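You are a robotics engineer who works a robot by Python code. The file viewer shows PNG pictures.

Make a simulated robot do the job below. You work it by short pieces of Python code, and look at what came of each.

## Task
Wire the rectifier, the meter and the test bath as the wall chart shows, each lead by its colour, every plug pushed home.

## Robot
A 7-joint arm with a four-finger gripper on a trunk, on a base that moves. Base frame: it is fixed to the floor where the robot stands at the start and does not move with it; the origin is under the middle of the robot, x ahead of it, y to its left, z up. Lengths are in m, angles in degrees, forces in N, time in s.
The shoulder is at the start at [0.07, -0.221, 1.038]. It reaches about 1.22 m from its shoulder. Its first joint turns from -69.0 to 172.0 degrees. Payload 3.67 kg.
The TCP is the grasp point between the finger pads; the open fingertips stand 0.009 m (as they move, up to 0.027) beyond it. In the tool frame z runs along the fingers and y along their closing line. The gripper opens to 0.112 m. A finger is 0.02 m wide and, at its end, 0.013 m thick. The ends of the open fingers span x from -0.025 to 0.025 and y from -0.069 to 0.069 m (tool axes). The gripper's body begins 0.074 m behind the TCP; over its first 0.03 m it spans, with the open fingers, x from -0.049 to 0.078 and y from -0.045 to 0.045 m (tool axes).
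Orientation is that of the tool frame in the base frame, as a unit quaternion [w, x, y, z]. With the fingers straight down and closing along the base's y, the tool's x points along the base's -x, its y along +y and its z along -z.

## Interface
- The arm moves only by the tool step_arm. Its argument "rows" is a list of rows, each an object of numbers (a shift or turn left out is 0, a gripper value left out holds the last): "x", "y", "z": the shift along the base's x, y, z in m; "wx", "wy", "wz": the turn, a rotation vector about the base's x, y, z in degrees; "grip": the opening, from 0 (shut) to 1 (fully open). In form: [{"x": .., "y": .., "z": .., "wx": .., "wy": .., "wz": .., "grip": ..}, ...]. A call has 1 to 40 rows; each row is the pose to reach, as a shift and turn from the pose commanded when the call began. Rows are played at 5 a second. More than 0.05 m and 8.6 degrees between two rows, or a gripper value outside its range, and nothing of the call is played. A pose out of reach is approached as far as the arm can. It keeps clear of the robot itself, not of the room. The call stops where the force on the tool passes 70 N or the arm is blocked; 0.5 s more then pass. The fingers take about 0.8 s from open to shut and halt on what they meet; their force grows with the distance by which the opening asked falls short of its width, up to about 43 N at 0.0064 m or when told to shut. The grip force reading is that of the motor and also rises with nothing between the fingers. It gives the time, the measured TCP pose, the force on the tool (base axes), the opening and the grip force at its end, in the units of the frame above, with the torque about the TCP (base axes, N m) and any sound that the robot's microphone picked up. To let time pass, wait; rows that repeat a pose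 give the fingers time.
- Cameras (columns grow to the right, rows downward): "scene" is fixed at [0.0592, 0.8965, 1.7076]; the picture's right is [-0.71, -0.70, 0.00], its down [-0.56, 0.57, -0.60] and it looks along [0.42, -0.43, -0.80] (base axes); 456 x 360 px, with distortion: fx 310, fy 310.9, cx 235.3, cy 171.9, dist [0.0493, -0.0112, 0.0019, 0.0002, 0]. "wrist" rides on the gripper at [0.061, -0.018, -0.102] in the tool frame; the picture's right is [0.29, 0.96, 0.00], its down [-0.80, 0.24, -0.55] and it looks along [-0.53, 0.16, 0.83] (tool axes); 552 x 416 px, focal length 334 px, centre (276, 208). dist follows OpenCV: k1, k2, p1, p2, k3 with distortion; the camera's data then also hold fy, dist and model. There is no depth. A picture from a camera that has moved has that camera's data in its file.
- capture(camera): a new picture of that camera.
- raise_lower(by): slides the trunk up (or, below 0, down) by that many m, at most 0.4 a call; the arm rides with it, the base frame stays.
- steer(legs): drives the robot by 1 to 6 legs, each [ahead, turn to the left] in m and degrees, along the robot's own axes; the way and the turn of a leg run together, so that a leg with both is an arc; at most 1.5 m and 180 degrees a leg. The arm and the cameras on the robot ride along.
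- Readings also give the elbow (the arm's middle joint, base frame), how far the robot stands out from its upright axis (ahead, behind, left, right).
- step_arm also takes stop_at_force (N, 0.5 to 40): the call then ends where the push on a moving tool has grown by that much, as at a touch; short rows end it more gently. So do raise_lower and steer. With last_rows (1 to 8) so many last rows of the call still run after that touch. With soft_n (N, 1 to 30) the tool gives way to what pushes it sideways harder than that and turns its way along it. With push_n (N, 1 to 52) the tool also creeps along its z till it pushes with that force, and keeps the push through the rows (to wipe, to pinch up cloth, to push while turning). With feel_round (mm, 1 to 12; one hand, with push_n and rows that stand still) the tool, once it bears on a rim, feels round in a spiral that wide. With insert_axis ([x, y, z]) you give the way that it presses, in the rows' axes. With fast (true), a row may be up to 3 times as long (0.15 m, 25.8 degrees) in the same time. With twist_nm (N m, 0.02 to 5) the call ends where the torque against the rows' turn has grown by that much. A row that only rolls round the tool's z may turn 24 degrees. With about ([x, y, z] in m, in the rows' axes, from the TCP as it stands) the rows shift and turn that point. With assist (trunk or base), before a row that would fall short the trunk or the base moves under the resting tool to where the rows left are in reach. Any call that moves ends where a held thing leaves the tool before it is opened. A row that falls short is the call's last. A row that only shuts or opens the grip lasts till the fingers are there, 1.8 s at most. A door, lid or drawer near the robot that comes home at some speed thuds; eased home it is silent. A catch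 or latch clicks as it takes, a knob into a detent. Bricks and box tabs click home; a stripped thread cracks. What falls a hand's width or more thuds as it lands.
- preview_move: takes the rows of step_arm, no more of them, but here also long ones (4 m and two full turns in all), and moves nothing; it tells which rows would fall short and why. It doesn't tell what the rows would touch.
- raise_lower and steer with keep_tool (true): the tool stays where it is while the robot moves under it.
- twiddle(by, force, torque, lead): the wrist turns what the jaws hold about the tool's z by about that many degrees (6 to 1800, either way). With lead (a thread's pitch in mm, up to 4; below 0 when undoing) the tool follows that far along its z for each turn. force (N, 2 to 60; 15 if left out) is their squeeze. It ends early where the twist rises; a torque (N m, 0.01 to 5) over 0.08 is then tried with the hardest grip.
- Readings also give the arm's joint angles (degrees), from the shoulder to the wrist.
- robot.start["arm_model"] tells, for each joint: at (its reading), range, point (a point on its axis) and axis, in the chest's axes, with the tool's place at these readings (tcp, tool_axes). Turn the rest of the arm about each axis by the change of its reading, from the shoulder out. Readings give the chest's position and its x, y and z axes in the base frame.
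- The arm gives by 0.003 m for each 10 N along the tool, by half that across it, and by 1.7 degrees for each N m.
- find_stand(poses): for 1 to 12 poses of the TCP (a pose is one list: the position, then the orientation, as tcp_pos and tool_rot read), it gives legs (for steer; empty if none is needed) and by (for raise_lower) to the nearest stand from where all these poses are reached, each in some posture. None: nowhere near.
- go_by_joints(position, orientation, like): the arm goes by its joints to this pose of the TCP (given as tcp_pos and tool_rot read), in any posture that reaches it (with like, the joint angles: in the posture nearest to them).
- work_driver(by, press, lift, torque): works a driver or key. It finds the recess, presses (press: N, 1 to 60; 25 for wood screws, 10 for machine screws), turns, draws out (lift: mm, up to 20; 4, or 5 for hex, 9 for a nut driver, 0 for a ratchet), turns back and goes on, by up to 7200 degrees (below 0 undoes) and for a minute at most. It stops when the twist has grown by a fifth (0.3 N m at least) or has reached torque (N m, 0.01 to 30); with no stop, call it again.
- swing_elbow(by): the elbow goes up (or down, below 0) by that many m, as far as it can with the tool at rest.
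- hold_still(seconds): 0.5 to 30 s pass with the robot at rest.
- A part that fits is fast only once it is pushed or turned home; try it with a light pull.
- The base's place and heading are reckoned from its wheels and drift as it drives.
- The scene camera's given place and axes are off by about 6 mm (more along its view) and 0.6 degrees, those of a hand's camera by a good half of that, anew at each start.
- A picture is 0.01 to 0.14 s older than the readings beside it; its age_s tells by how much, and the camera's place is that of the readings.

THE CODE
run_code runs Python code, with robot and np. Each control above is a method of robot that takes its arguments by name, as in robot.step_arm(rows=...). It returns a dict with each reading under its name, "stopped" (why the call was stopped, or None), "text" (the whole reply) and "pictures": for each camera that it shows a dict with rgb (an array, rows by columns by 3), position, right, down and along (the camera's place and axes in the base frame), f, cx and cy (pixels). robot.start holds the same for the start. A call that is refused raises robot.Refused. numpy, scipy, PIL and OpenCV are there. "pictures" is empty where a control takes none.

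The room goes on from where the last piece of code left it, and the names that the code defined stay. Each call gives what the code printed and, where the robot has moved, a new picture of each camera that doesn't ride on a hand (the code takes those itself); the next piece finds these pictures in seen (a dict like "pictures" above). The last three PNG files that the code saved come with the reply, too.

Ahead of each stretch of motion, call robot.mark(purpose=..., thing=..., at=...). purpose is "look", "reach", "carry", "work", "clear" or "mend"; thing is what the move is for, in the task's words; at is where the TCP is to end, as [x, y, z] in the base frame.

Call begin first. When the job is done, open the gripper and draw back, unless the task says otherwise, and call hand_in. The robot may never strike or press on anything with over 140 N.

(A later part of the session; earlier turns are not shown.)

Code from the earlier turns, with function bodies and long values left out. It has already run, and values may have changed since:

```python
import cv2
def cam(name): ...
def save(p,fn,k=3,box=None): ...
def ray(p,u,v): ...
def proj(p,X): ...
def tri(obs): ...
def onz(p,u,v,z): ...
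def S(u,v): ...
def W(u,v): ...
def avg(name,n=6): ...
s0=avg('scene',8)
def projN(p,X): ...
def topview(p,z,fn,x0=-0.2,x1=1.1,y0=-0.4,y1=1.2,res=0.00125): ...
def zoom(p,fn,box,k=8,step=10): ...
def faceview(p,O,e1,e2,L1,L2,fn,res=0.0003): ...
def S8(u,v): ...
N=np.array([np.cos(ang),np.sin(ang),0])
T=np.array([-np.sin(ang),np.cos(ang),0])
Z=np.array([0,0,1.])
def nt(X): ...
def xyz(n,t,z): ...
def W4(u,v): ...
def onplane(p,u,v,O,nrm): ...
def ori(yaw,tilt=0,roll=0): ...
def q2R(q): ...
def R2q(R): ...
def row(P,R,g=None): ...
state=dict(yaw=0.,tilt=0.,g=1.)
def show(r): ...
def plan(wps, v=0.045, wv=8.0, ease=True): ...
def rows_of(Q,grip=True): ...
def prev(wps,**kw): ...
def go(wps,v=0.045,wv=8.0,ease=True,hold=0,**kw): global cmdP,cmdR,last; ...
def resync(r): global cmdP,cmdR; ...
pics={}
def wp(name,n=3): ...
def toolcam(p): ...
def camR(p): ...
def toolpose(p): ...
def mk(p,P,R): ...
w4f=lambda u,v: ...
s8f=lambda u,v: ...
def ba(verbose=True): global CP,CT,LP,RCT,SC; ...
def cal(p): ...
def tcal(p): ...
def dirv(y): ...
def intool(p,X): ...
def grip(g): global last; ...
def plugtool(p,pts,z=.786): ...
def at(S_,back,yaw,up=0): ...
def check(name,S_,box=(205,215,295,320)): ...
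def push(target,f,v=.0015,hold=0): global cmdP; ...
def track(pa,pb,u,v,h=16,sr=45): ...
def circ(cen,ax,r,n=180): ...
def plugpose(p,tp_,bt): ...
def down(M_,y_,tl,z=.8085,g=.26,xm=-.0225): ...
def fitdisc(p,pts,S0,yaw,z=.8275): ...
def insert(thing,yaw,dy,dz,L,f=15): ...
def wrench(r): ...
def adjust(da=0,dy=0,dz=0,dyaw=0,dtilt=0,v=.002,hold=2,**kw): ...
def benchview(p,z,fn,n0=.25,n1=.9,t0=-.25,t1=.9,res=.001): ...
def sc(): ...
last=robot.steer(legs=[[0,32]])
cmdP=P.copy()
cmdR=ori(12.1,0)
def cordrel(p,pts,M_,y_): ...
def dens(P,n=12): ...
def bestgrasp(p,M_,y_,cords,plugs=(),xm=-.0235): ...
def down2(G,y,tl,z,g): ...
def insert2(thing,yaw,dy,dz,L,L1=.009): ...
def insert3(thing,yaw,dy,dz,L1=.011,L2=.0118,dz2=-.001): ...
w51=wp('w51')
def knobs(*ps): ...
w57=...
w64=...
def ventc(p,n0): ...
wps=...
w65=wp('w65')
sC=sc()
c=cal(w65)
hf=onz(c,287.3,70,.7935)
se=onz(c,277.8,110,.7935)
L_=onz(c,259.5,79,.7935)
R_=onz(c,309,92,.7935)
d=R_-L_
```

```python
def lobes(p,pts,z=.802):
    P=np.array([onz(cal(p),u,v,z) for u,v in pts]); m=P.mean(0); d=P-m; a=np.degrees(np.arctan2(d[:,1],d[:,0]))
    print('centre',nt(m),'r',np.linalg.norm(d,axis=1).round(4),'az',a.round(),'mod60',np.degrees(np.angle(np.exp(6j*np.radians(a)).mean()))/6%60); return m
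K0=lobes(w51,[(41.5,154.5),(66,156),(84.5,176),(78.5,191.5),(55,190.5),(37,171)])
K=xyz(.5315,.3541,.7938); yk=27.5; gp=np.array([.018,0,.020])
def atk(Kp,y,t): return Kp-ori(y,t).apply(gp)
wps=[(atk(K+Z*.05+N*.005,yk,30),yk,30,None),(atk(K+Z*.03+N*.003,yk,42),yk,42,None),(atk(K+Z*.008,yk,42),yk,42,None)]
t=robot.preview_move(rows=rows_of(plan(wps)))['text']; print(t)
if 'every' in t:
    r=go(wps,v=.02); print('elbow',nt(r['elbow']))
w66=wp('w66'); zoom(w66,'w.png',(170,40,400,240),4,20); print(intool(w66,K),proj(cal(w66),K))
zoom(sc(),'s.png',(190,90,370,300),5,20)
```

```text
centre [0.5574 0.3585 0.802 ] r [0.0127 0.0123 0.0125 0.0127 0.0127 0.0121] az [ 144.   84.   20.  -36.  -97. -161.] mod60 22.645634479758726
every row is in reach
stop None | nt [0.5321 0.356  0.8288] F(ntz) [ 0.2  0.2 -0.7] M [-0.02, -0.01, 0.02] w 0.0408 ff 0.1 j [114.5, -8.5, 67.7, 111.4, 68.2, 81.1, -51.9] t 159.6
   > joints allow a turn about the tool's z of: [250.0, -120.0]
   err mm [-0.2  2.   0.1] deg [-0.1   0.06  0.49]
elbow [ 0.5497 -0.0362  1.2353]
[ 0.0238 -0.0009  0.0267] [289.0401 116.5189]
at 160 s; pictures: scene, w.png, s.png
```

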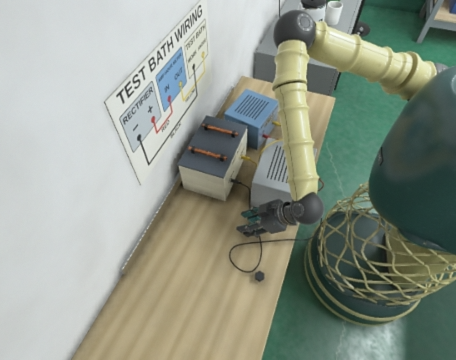

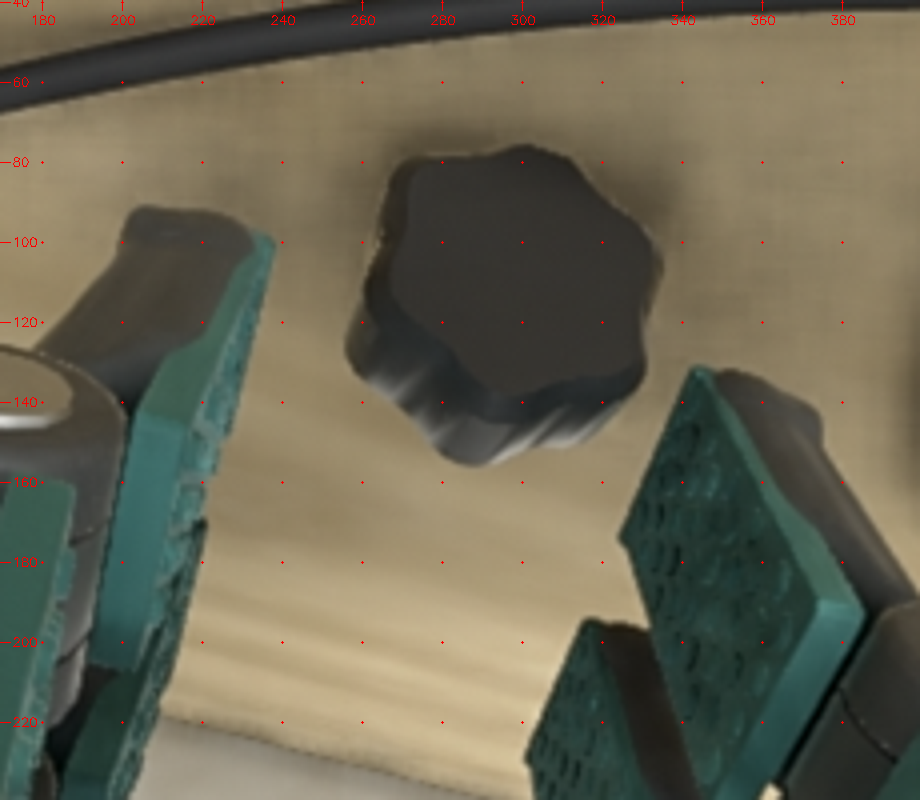

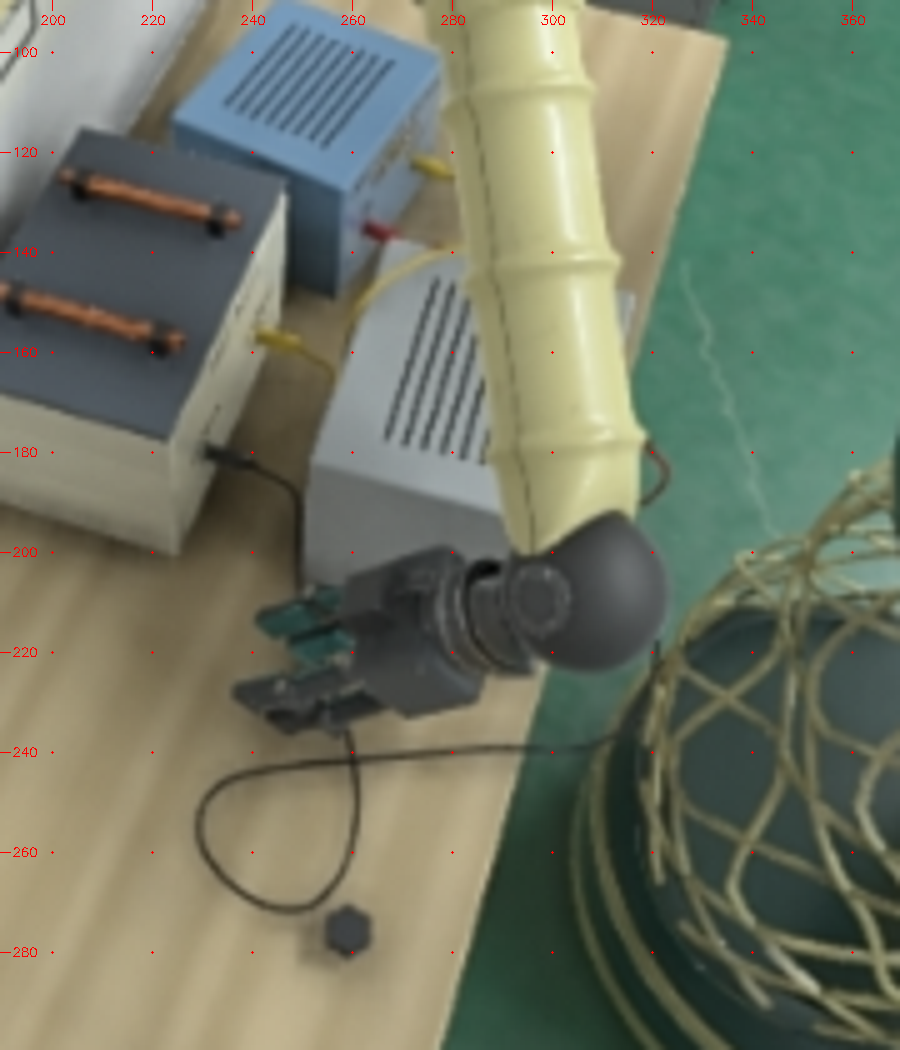

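```python
X,e=tri([(cal(w65),287.3,70),(cal(w66),299,107)]); print(nt(X),e)
K=X+dirv(yk)*.0075; K[2]=max(K[2],.7935); print(nt(K),intool(w66,K))
off=(toolpose(w66)[0]-cmdP)*.8
r=push(atk(K,yk,42)-off,3,v=.003)
if not r['stopped']: grip(.205)
w67=wp('w67'); zoom(w67,'w.png',(170,40,400,240),4,20)
```

```text
[0.5231 0.3541 0.7942] [0.001, 0.001]
[0.5306 0.3545 0.7942] [ 0.0242 -0.0004  0.0258]
stop None | nt [0.5314 0.3531 0.8212] F(ntz) [ 0.6 -0.5  0.3] M [-0.02, -0.01, 0.02] w 0.0408 ff 0.0 j [114.1, -8.8, 67.1, 111.4, 67.7, 80.9, -51.3] t 160.5
   > joints allow a turn about the tool's z of: [250.0, -120.0]
   err mm [ 0.8 -0.3  0.8] deg [-0.24  0.18  0.43]
stop None | nt [0.5314 0.3531 0.8212] F(ntz) [ 0.5  0.1 -0.1] M [-0.02, 0.01, 0.02] w 0.0289 ff 33.7 j [114.1, -8.8, 67.1, 111.4, 67.7, 80.9, -51.4] t 161.3
   > mean force: [0.27, 0.07, 0.04]
   > joints allow a turn about the tool's z of: [250.0, -120.0]
at 161 s; pictures: scene, w.png
```

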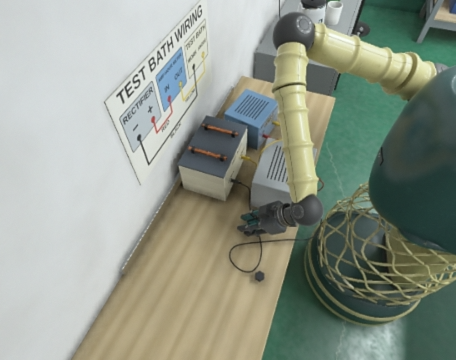

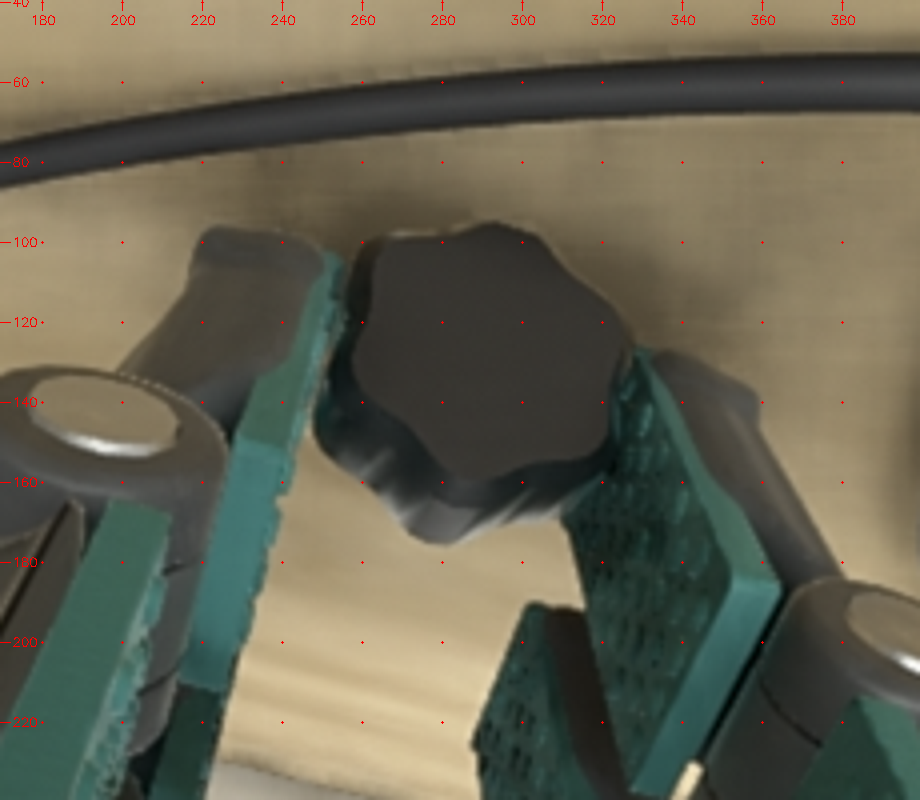

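```python
K1=xyz(.546,.3572,.7958)
r=go([(atk(K+Z*.006+N*.002,yk,38)-off,yk,38,None),(atk(K1+Z*.006,yk,4)-off,yk,4,None),(atk(K1+Z*.003,yk,-2)-off,yk,-2,None)],v=.02,wv=6)
r=push(atk(K1-Z*.002,yk,-2)-off,2.5,v=.0012)
w68=wp('w68'); zoom(w68,'w.png',(170,40,400,240),4,20); P,R=toolpose(w68); print(nt(P+R.apply(gp)))
```

```text
stop None | nt [0.5642 0.357  0.8183] F(ntz) [-0.1  0.1  0.3] M [0.0, 0.02, -0.01] w 0.0289 ff 32.5 j [101.4, 1.1, 78.1, 93.7, 103.1, 77.3, -86.2] t 163.5
   > joints allow a turn about the tool's z of: [280.0, -80.0]
   err mm [-0.3 -0.8  0.8] deg [0.3  0.32 0.4 ]
stop stopped in row 4: the force on the tool changed by as much as was asked; the commanded pose now lies on the row's line, as far along as the tool got | nt [0.5642 0.3574 0.8162] F(ntz) [-0.   0.2  1.2] M [-0.03, 0.04, 0.0] w 0.0289 ff 33.6 j [101.3, 1.1, 78.0, 93.7, 102.9, 77.2, -86.2] t 164.7
   > joints allow a turn about the tool's z of: [280.0, -80.0]
   > stopped in row 4: the force on the tool changed by as much as was asked; the commanded pose now lies on the row's line, as far along as the tool got
[0.5451 0.3555 0.7966]
at 165 s; pictures: scene, w.png
```

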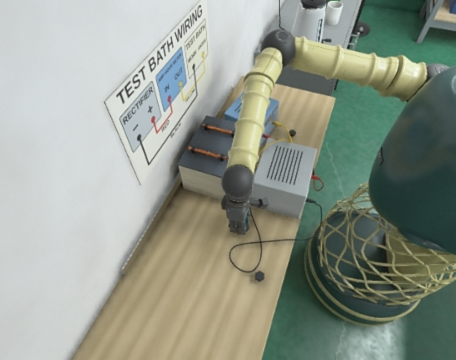

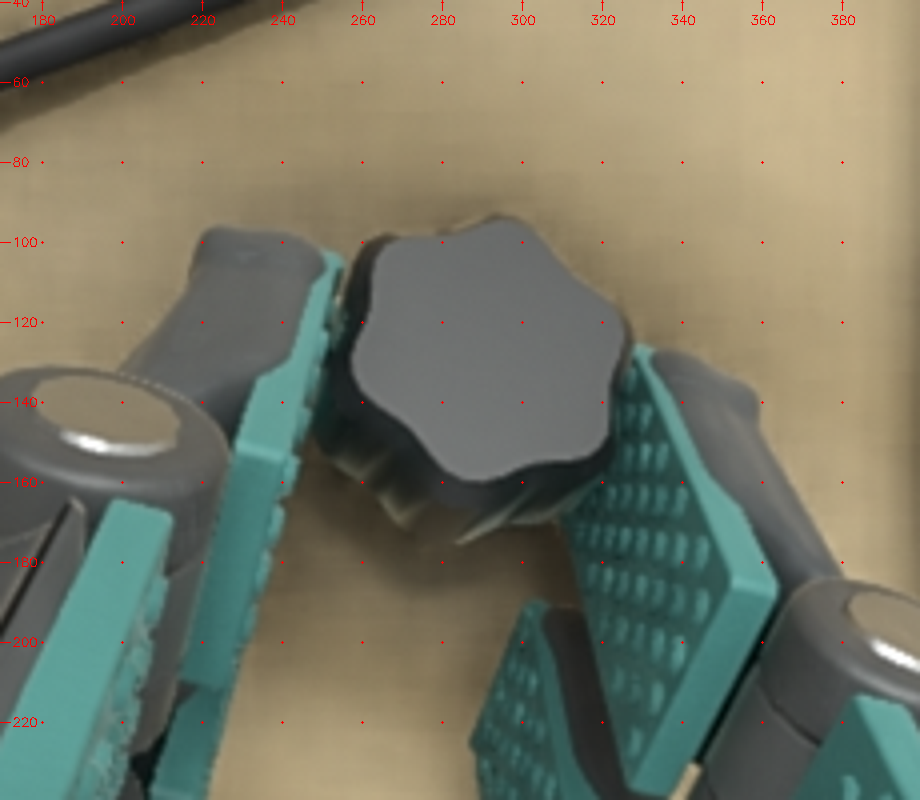

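```python
grip(.35)
w69=wp('w69'); zoom(w69,'w.png',(170,40,400,240),4,20)
```

```text
stop None | nt [0.5645 0.3573 0.816 ] F(ntz) [-0.8  0.1  0.9] M [0.03, -0.05, 0.03] w 0.0388 ff 0.1 j [101.3, 1.1, 77.9, 93.7, 102.9, 77.2, -86.3] t 165.3
   > mean force: [-0.24, -0.01, 0.13]
   > joints allow a turn about the tool's z of: [280.0, -80.0]
at 165 s; pictures: scene, w.png
```

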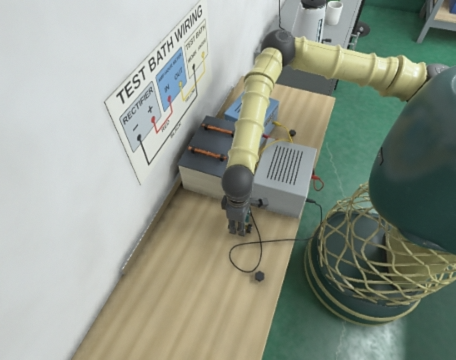

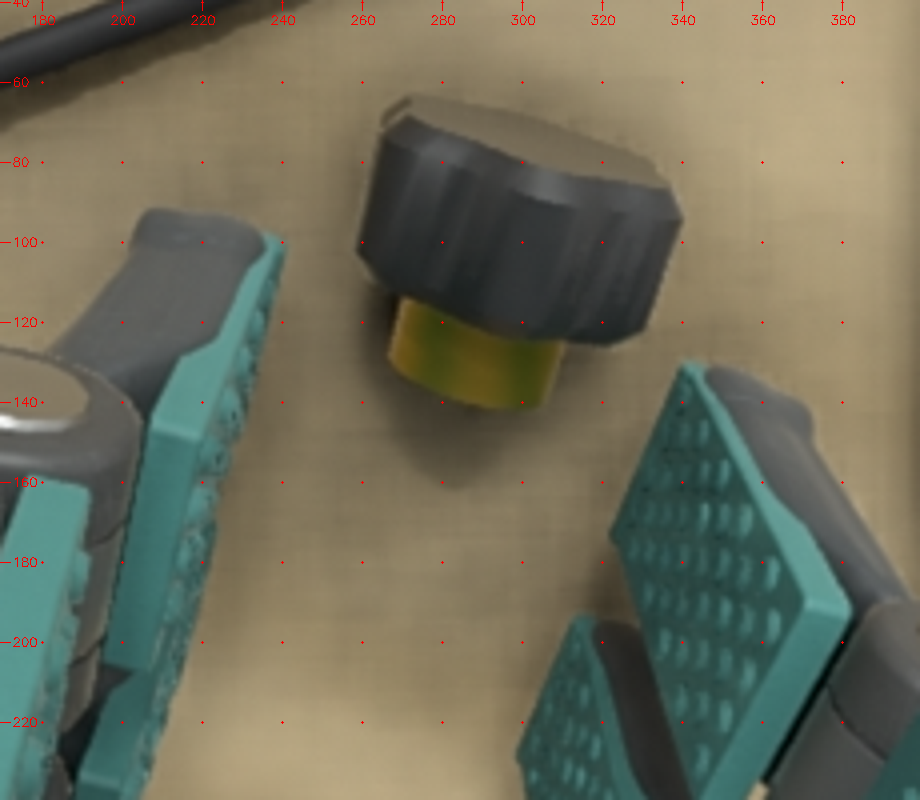

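```python
c=cal(w69)
hf=onz(c,303,75,.7945); se=onz(c,286,134.7,.7945); L_=onz(c,261.7,86,.7945); R_=onz(c,335.5,107.5,.7945)
d=se-hf; y1=np.degrees(np.arctan2(d[1],d[0])); print(nt(hf),np.linalg.norm(d),y1,nt((L_+R_)/2),np.linalg.norm(L_-R_))
d=R_-L_; y2=np.degrees(np.arctan2(d[1],d[0]))-90; print(y2,'head',(onz(c,258.5,102,.7945)-hf)@dirv(y1),(onz(c,331,122,.7945)-hf)@dirv(y1))
yk=(y1+y2)/2; K=hf+dirv(yk)*.0075; K+=dirv(yk+90)*(((L_+R_)/2-K)@dirv(yk+90)); print(nt(K))
off=np.array([0,.0005,.0003])
r=go([(atk(K+Z*.002,yk,16)-off,yk,16,None),(atk(K,yk,32)-off,yk,32,None)],v=.02,wv=6)
grip(.215)
w70=wp('w70'); zoom(w70,'a.png',(170,40,400,240),4,20); P,R=toolpose(w70); print(nt(P+R.apply(gp)))
if last['gripper_width']>.026:
    K1=xyz(.548,.3575,.7958)
    r=go([(atk(K+Z*.005+N*.002,yk,28)-off,yk,28,None),(atk(K1+Z*.005,yk,4)-off,yk,4,None),(atk(K1+Z*.002,yk,-1)-off,yk,-1,None)],v=.02,wv=6)
    r=push(atk(K1-Z*.0025,yk,-1)-off,2,v=.0009)
    P,R=toolpose(wp('w71')); print(nt(P+R.apply(gp))); zoom(pics['w71'],'w.png',(170,40,400,240),4,20)
```

```text
[0.5234 0.3526 0.7945] 0.021724306911130205 30.182949042808975 [0.5306 0.3543 0.7945] 0.02734781760129378
28.857787455930165 head 0.012563442804157974 0.013015316977523242
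[0.5308 0.3543 0.7945]
stop None | nt [0.5346 0.3544 0.8193] F(ntz) [-0.4  0.8  0.8] M [-0.02, -0.06, -0.01] w 0.0388 ff 0.0 j [113.0, -5.5, 69.0, 109.4, 74.9, 75.3, -59.6] t 167.4
   > joints allow a turn about the tool's z of: [250.0, -110.0]
   err mm [-0.7 -0.1 -1.4] deg [0.01 0.05 0.27]
stop None | nt [0.535  0.3548 0.8201] F(ntz) [-0.3  0.3  0.2] M [0.01, 0.03, 0.06] w 0.0288 ff 25.0 j [113.0, -5.5, 69.0, 109.4, 74.9, 75.3, -59.6] t 168.1
   > mean force: [-0.32, 0.27, 0.49]
   > joints allow a turn about the tool's z of: [250.0, -110.0]
[0.5298 0.354  0.7934]
stop None | nt [0.5661 0.359  0.818 ] F(ntz) [-0.2  0.1  0.1] M [-0.05, -0.01, -0.01] w 0.0288 ff 24.7 j [102.2, 0.7, 77.3, 93.7, 102.9, 76.8, -87.9] t 170.0
   > joints allow a turn about the tool's z of: [280.0, -80.0]
   err mm [0.  0.2 0.8] deg [0.09 0.21 0.27]
stop stopped in row 3: the force on the tool changed by as much as was asked; the commanded pose now lies on the row's line, as far along as the tool got | nt [0.5657 0.3582 0.8171] F(ntz) [0.  0.1 0.4] M [0.0, -0.01, -0.04] w 0.0288 ff 24.8 j [102.2, 0.7, 77.3, 93.6, 102.8, 76.8, -87.9] t 171.0
   > joints allow a turn about the tool's z of: [280.0, -80.0]
   > stopped in row 3: the force on the tool changed by as much as was asked; the commanded pose now lies on the row's line, as far along as the tool got
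[0.5477 0.3561 0.7969]
at 171 s; pictures: scene, a.png, w.png
```

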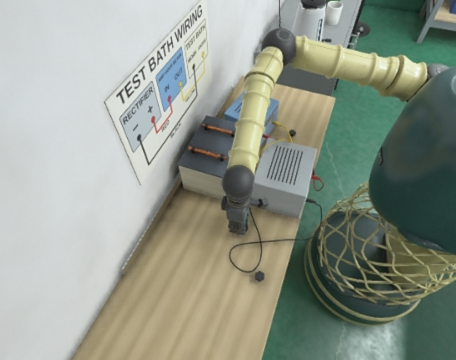

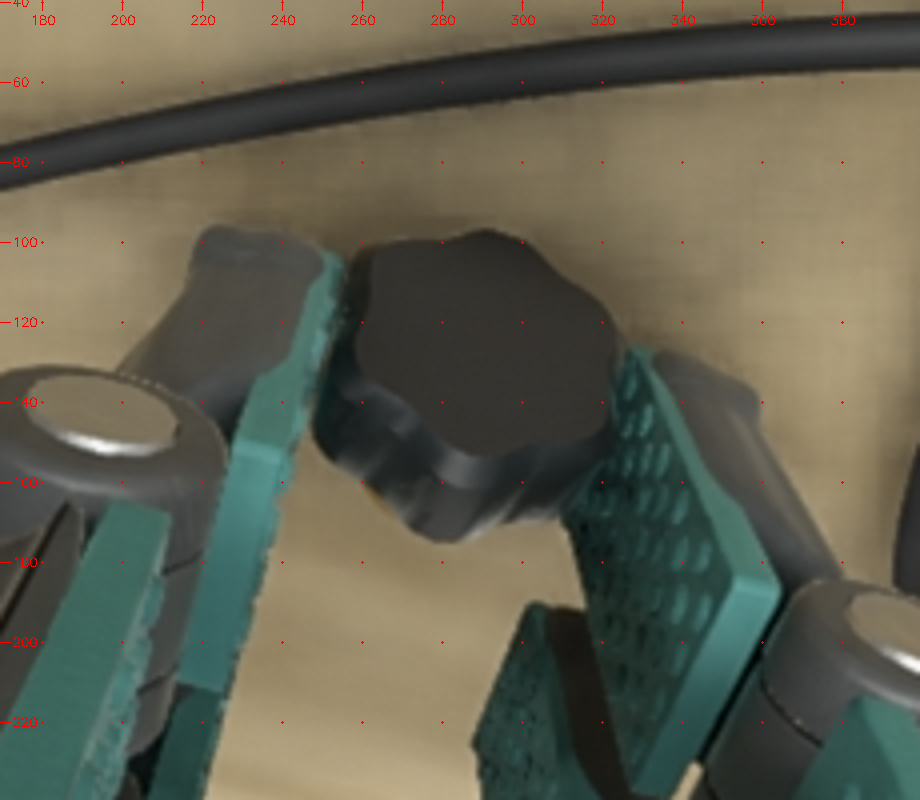

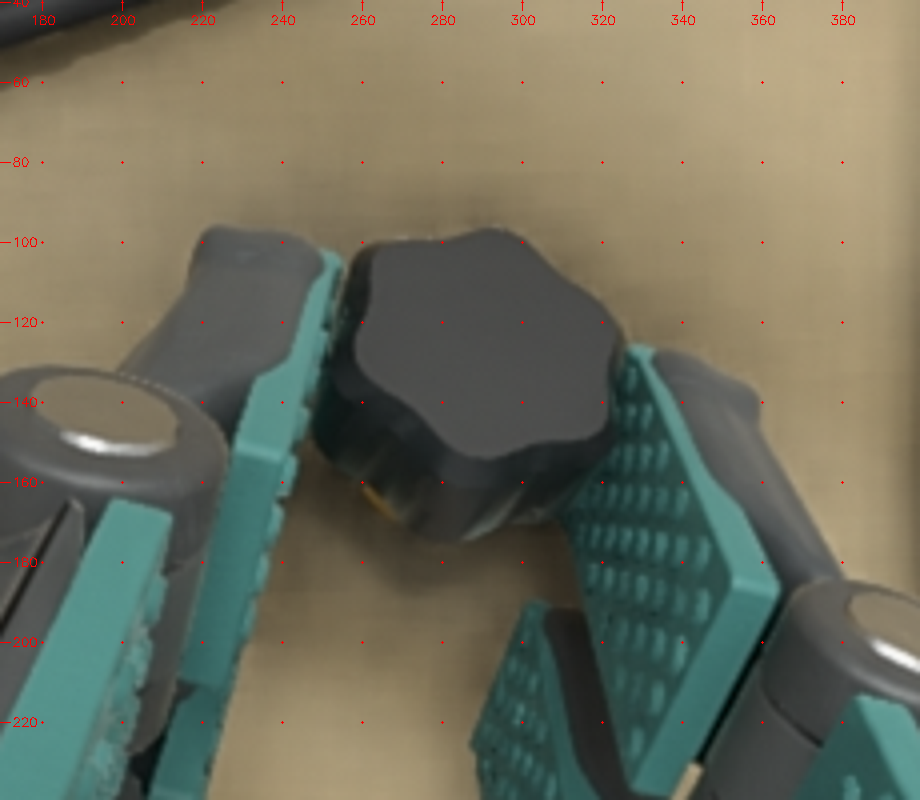

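```python
r=push(cmdP-Z*.004,3,v=.0008)
P,R=toolpose(wp('w72')); print(nt(P+R.apply(gp))); zoom(pics['w72'],'w.png',(170,40,400,240),4,20)
```

```text
stop stopped in row 4: the force on the tool changed by as much as was asked; the commanded pose now lies on the row's line, as far along as the tool got | nt [0.5659 0.3581 0.8171] F(ntz) [0.2 0.6 0.3] M [-0.01, 0.04, -0.03] w 0.0288 ff 24.9 j [102.2, 0.7, 77.3, 93.6, 102.8, 76.8, -87.9] t 172.4
   > joints allow a turn about the tool's z of: [280.0, -80.0]
   > stopped in row 4: the force on the tool changed by as much as was asked; the commanded pose now lies on the row's line, as far along as the tool got
[0.5479 0.3561 0.7969]
at 172 s; pictures: scene, w.png
```

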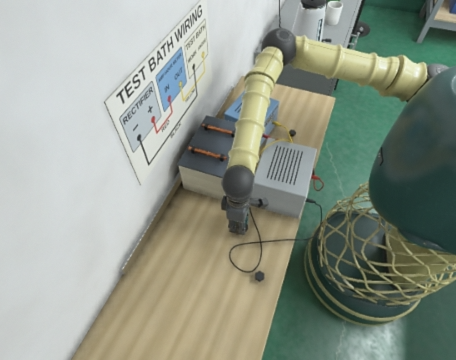

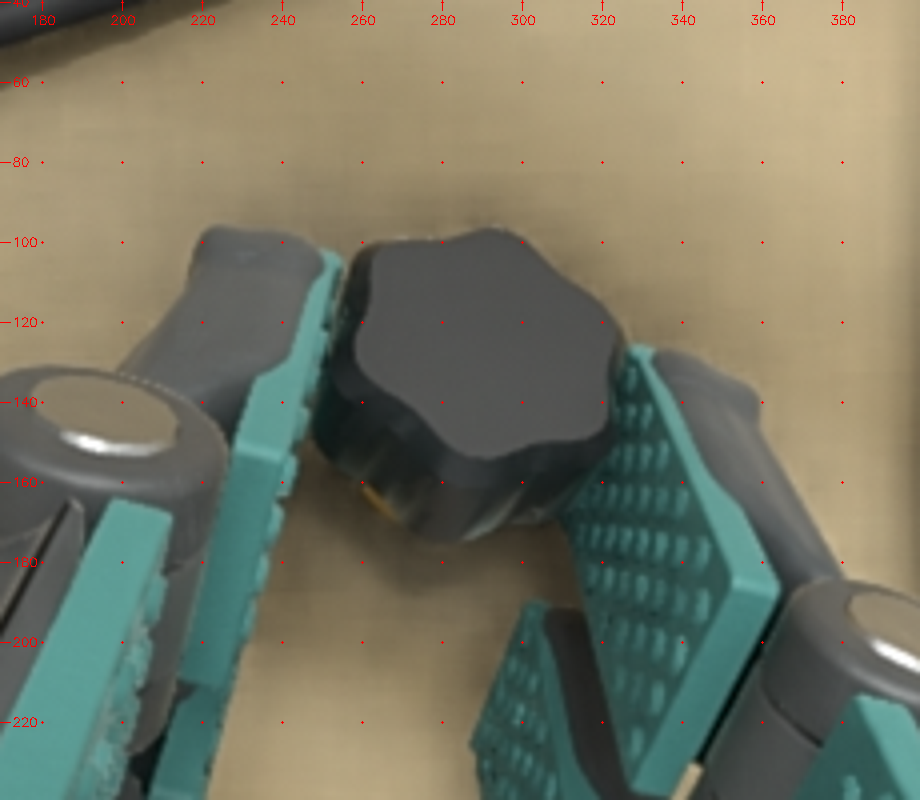

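```python
last=robot.step_arm(rows=[dict(grip=.25),dict(grip=.285),dict(grip=.32),dict(grip=.35)]); state['g']=.35; show(last)
w73=wp('w73'); zoom(w73,'w.png',(170,40,400,240),4,20)
```

```text
stop None | nt [0.5654 0.3587 0.8163] F(ntz) [0.5 0.3 0.6] M [0.01, 0.03, -0.04] w 0.0395 ff 0.1 j [102.1, 0.7, 77.2, 93.7, 102.8, 76.8, -87.9] t 173.6
   > mean force: [-0.04, 0.13, 0.18]
   > joints allow a turn about the tool's z of: [280.0, -80.0]
at 174 s; pictures: scene, w.png
```

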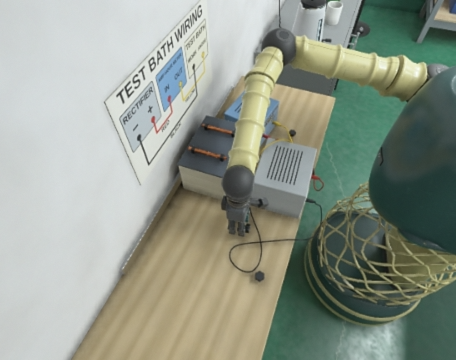

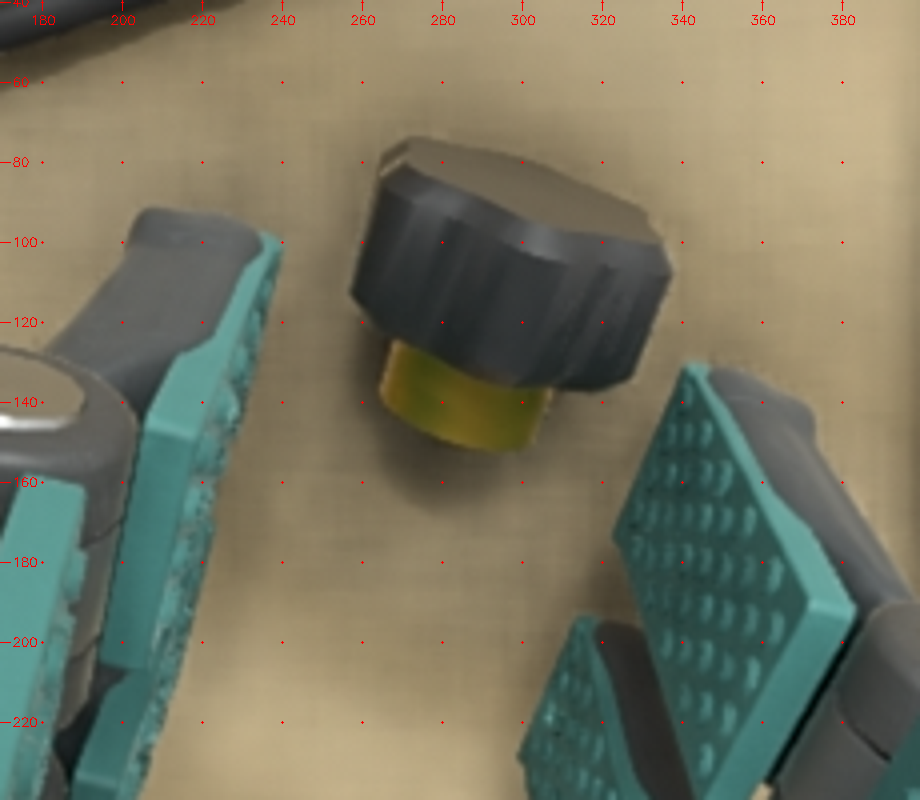

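```python
c=cal(w73)
hf=onz(c,301.3,87,.7945); se=onz(c,283.3,144.3,.7945); L_=onz(c,260.5,98,.7945); R_=onz(c,332.5,120.5,.7945)
d=se-hf; y1=np.degrees(np.arctan2(d[1],d[0])); d=R_-L_; y2=np.degrees(np.arctan2(d[1],d[0]))-90; print(nt(hf),y1,y2)
yk=(y1+y2)/2; K=hf+dirv(yk)*.0065; K+=dirv(yk+90)*(((L_+R_)/2-K)@dirv(yk+90)); print(nt(K))
yk=yk-2; gp=np.array([.015,0,.022]); off=np.array([0,.0005,-.0003])
wps=[(atk(K+Z*.005,yk,28)-off,yk,28,None),(atk(K+Z*.004,yk,56)-off,yk,56,None)]
t=robot.preview_move(rows=rows_of(plan(wps,wv=6)))['text']; print(t)
if 'every' in t:
    r=go(wps,v=.02,wv=6); print('elbow',nt(r['elbow']))
    r=push(atk(K,yk,56)-off,3,v=.002)
w74=wp('w74'); zoom(w74,'w.png',(170,40,400,240),4,20); print(intool(w74,K),proj(cal(w74),hf))
zoom(sc(),'s.png',(190,90,370,300),5,20)
```

```text
[0.5295 0.3538 0.7945] 30.637622880510655 29.31937602831229
[0.5359 0.3555 0.7945]
every row is in reach
stop None | nt [0.5257 0.3539 0.8215] F(ntz) [-0.2  0.1 -0.4] M [0.06, 0.0, -0.01] w 0.0395 ff 0.0 j [118.8, -15.2, 61.9, 113.8, 60.1, 85.6, -40.6] t 176.3
   > joints allow a turn about the tool's z of: [240.0, -40.0]
   err mm [ 0.  -0.6 -2. ] deg [0.1  0.1  0.13]
elbow [0.5134 0.0178 1.2612]
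stop None | nt [0.5271 0.3547 0.8198] F(ntz) [-0.4 -0.   0.4] M [0.01, -0.01, 0.03] w 0.0395 ff 0.0 j [118.6, -15.4, 61.6, 113.7, 60.0, 85.6, -40.5] t 177.2
   > joints allow a turn about the tool's z of: [240.0, -40.0]
   err mm [1.  0.7 0.3] deg [-0.1   0.26  0.21]
[0.0148 0.0015 0.0216] [288.2005 140.6662]
at 177 s; pictures: scene, w.png, s.png
```

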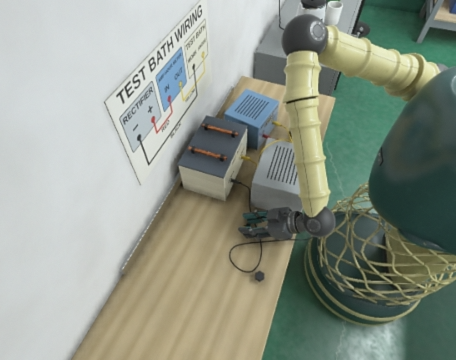

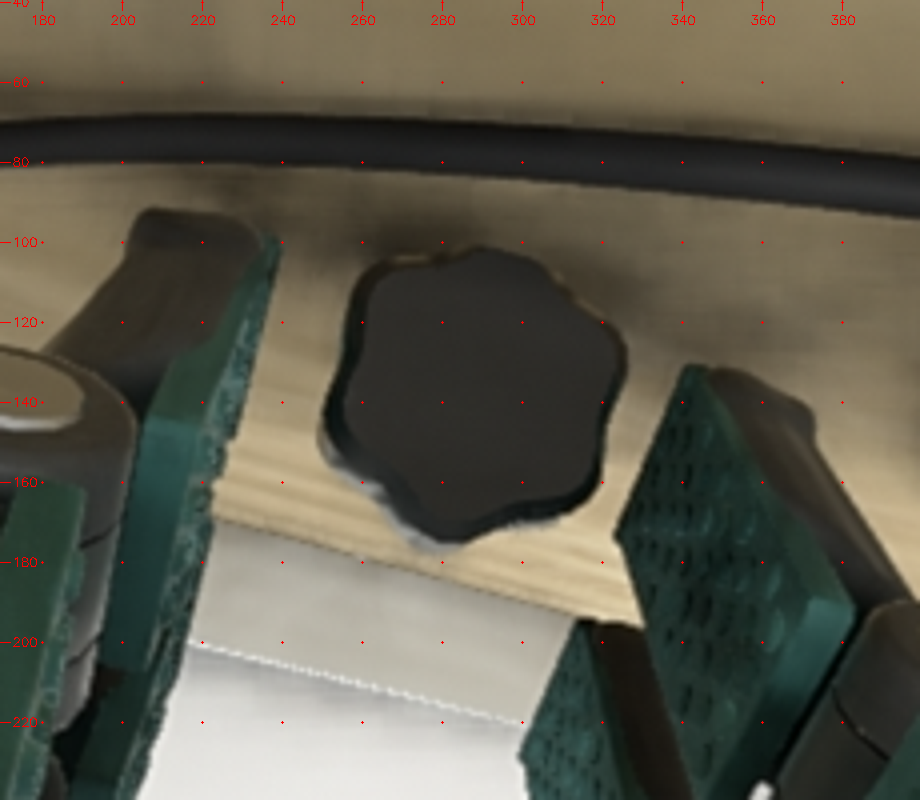

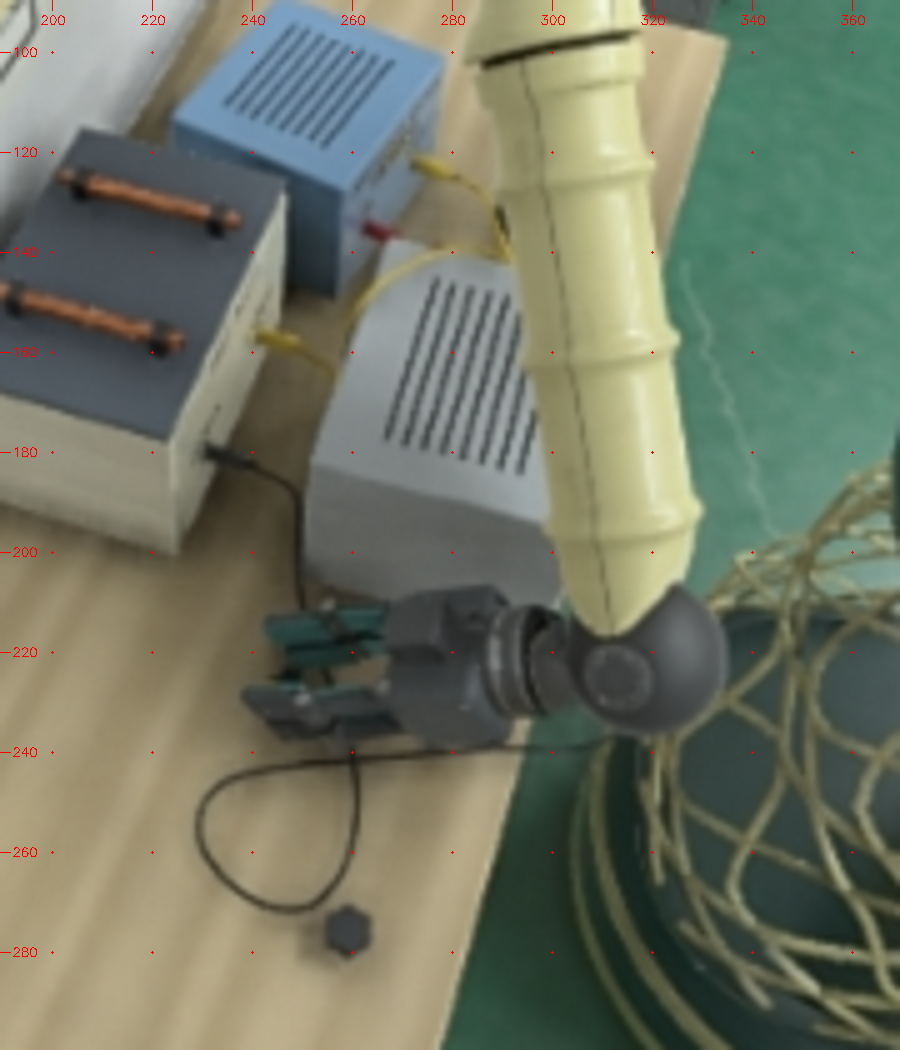

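```python
grip(.21)
w75=wp('w75'); zoom(w75,'a.png',(170,40,400,240),4,20)
c=cal(w74); V=np.array([onplane(c,u,v,hf,dirv(yk)) for u,v in [(281,170),(315,157),(322,124),(294,102),(263,109),(256,143)]]); V-=V.mean(0)
al=np.degrees(np.angle(np.exp(6j*np.arctan2(V@dirv(yk+90),V[:,2])).mean()))/6; print('lobe',al)
ye=22.6-al; print(ye)
if last['gripper_width']>.026:
    K1=xyz(.552,.359,.797); off2=np.array([0,0,.0007])
    r=go([(atk(K+Z*.007+N*.002,yk,52)-off,yk,52,None),(atk(K1+Z*.012,ye,0)-off2,ye,0,None),(atk(K1+Z*.007,ye,-14)-off2,ye,-14,None)],v=.02,wv=7)
    r=push(atk(K1-Z*.002,ye,-14)-off2,2.5,v=.0012)
    P,R=toolpose(wp('w76')); print(nt(P+R.apply(gp)),'front corner z',(P+R.apply([-.025,0,.0262]))[2]); zoom(pics['w76'],'w.png',(170,40,400,240),4,20)
```

```text
stop None | nt [0.5247 0.3541 0.8184] F(ntz) [0.2 0.7 2. ] M [0.01, -0.02, -0.03] w 0.0286 ff 25.3 j [118.6, -15.4, 61.6, 113.7, 59.9, 85.6, -40.4] t 178.3
   > mean force: [-0.07, 0.51, 0.47]
   > joints allow a turn about the tool's z of: [240.0, -40.0]
lobe 2.651429217669176
19.948570782330826
stop None | nt [0.5719 0.3578 0.8229] F(ntz) [ 0.5 -0.9 -0.6] M [-0.02, 0.01, 0.0] w 0.0286 ff 25.6 j [98.1, 2.2, 80.4, 88.2, 112.6, 79.5, -86.0] t 181.2
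   > joints allow a turn about the tool's z of: [280.0, -90.0]
   err mm [-0.   0.2  1.9] deg [ 0.24  0.03 -0.03]
stop stopped in row 7: the force on the tool changed by as much as was asked; the commanded pose now lies on the row's line, as far along as the tool got | nt [0.5711 0.3566 0.8153] F(ntz) [-0.6  0.5  0.4] M [-0.02, 0.07, 0.03] w 0.0286 ff 25.2 j [97.7, 2.2, 80.2, 88.1, 112.4, 79.3, -86.1] t 183.0
   > joints allow a turn about the tool's z of: [280.0, -90.0]
   > stopped in row 7: the force on the tool changed by as much as was asked; the commanded pose now lies on the row's line, as far along as the tool got
[0.5513 0.3584 0.7978] front corner z 0.7840048110295094
at 183 s; pictures: scene, a.png, w.png
```

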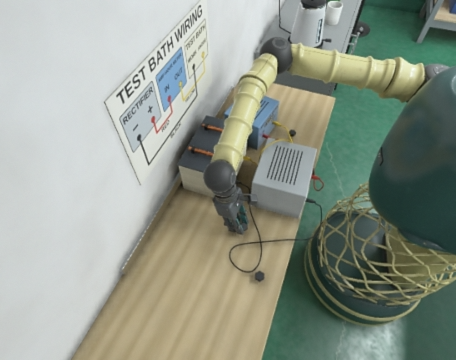

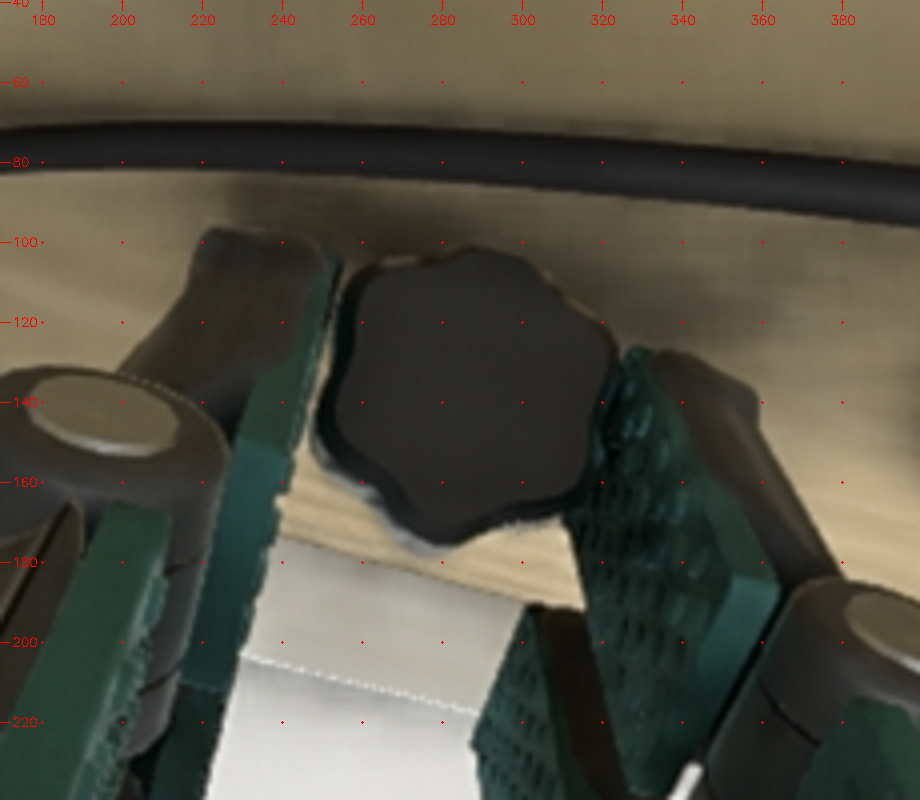

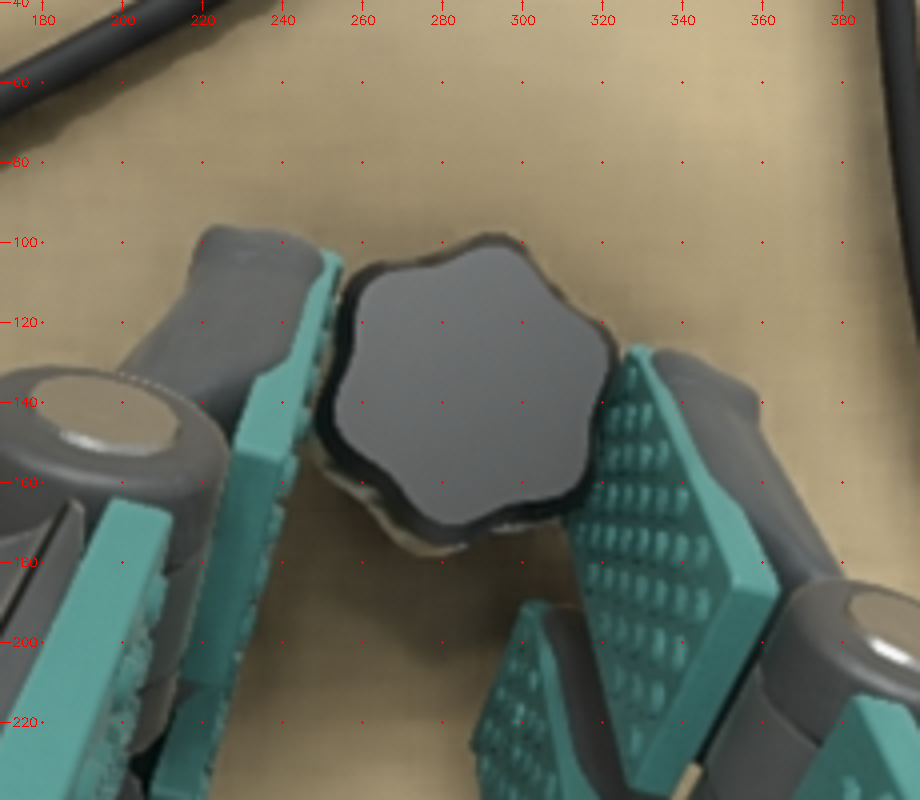

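```python
Kc=cmdP+cmdR.apply(gp)
r=go([(atk(Kc+dirv(ye)*.0013,ye,-18),ye,-18,None)],wv=2,ease=False)
last=robot.step_arm(rows=[dict(grip=.25),dict(grip=.285),dict(grip=.32),dict(grip=.36)]); state['g']=.36; show(last)
w77=wp('w77'); zoom(w77,'w.png',(170,40,400,240),4,20)
```

```text
stop None | nt [0.5746 0.357  0.814 ] F(ntz) [-0.7  1.3  0.1] M [-0.03, 0.01, 0.0] w 0.0286 ff 25.0 j [96.2, 2.2, 81.1, 86.0, 115.1, 80.9, -88.2] t 183.8
   > joints allow a turn about the tool's z of: [290.0, -80.0]
   err mm [ 0.4 -0.3  0.1] deg [-0.22  0.08  0.15]
stop None | nt [0.5749 0.3565 0.8139] F(ntz) [ 0.5 -0.6  0.1] M [-0.02, 0.01, 0.02] w 0.0401 ff 0.0 j [96.2, 2.3, 81.1, 86.0, 115.1, 80.9, -88.3] t 185.3
   > mean force: [0.09, 0.06, 0.21]
   > joints allow a turn about the tool's z of: [290.0, -80.0]
at 185 s; pictures: scene, w.png
```

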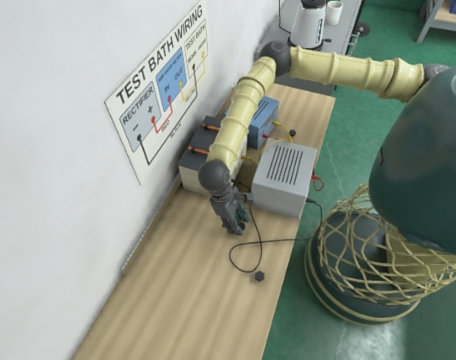

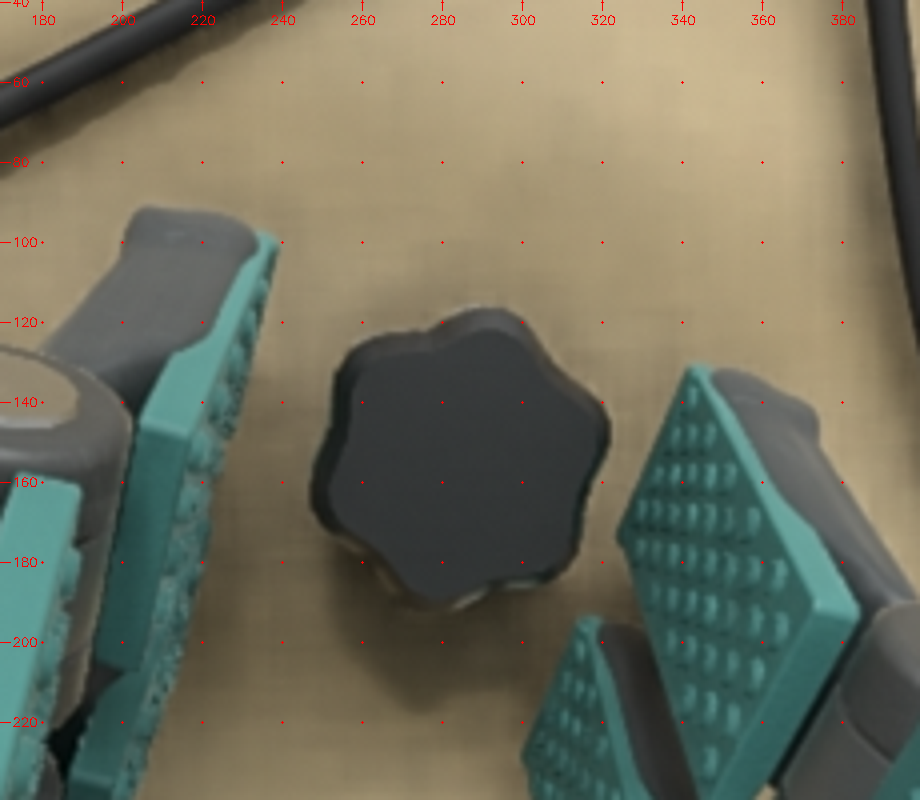

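```python
lobes(w77,[(292.5,121.5),(318.5,147),(309,181),(276,189),(251.5,165),(259.5,131.5)])
robot.mark(purpose='clear',thing='knob',at=list(map(float,xyz(.40,.30,1.10))))
wps=[(cmdP+Z*.06,ye,-18,.36),(xyz(.55,.35,1.04),ye,-5,.8),(xyz(.40,.30,1.10),10,0,1)]
t=robot.preview_move(rows=rows_of(plan(wps)))['text']; print(t)
if 'every' in t: r=go(wps,v=.04)
w78=wp('w78'); zoom(w78,'w.png',(0,0,552,416),2,50)
sD=sc(); zoom(sD,'s.png',(170,70,370,300),5,20); knobs(s0,sD)
```

```text
centre [0.5572 0.3578 0.802 ] r [0.0128 0.0131 0.0134 0.0128 0.0127 0.0129] az [-156.  141.   81.   22.  -40.  -98.] mod60 21.529729077642457
every row is in reach
stop None | nt [0.3995 0.3003 1.0995] F(ntz) [-0.1 -0.5  0.3] M [0.0, -0.01, -0.03] w 0.11 ff 0.0 j [123.6, 5.6, 93.8, 107.1, 123.7, 86.4, -56.7] t 188.0
   > joints allow a turn about the tool's z of: [260.0, -120.0]
   err mm [-0.6  0.  -0.5] deg [0.46 0.04 0.21]
at 188 s; pictures: scene, w.png, s.png, k.png
```

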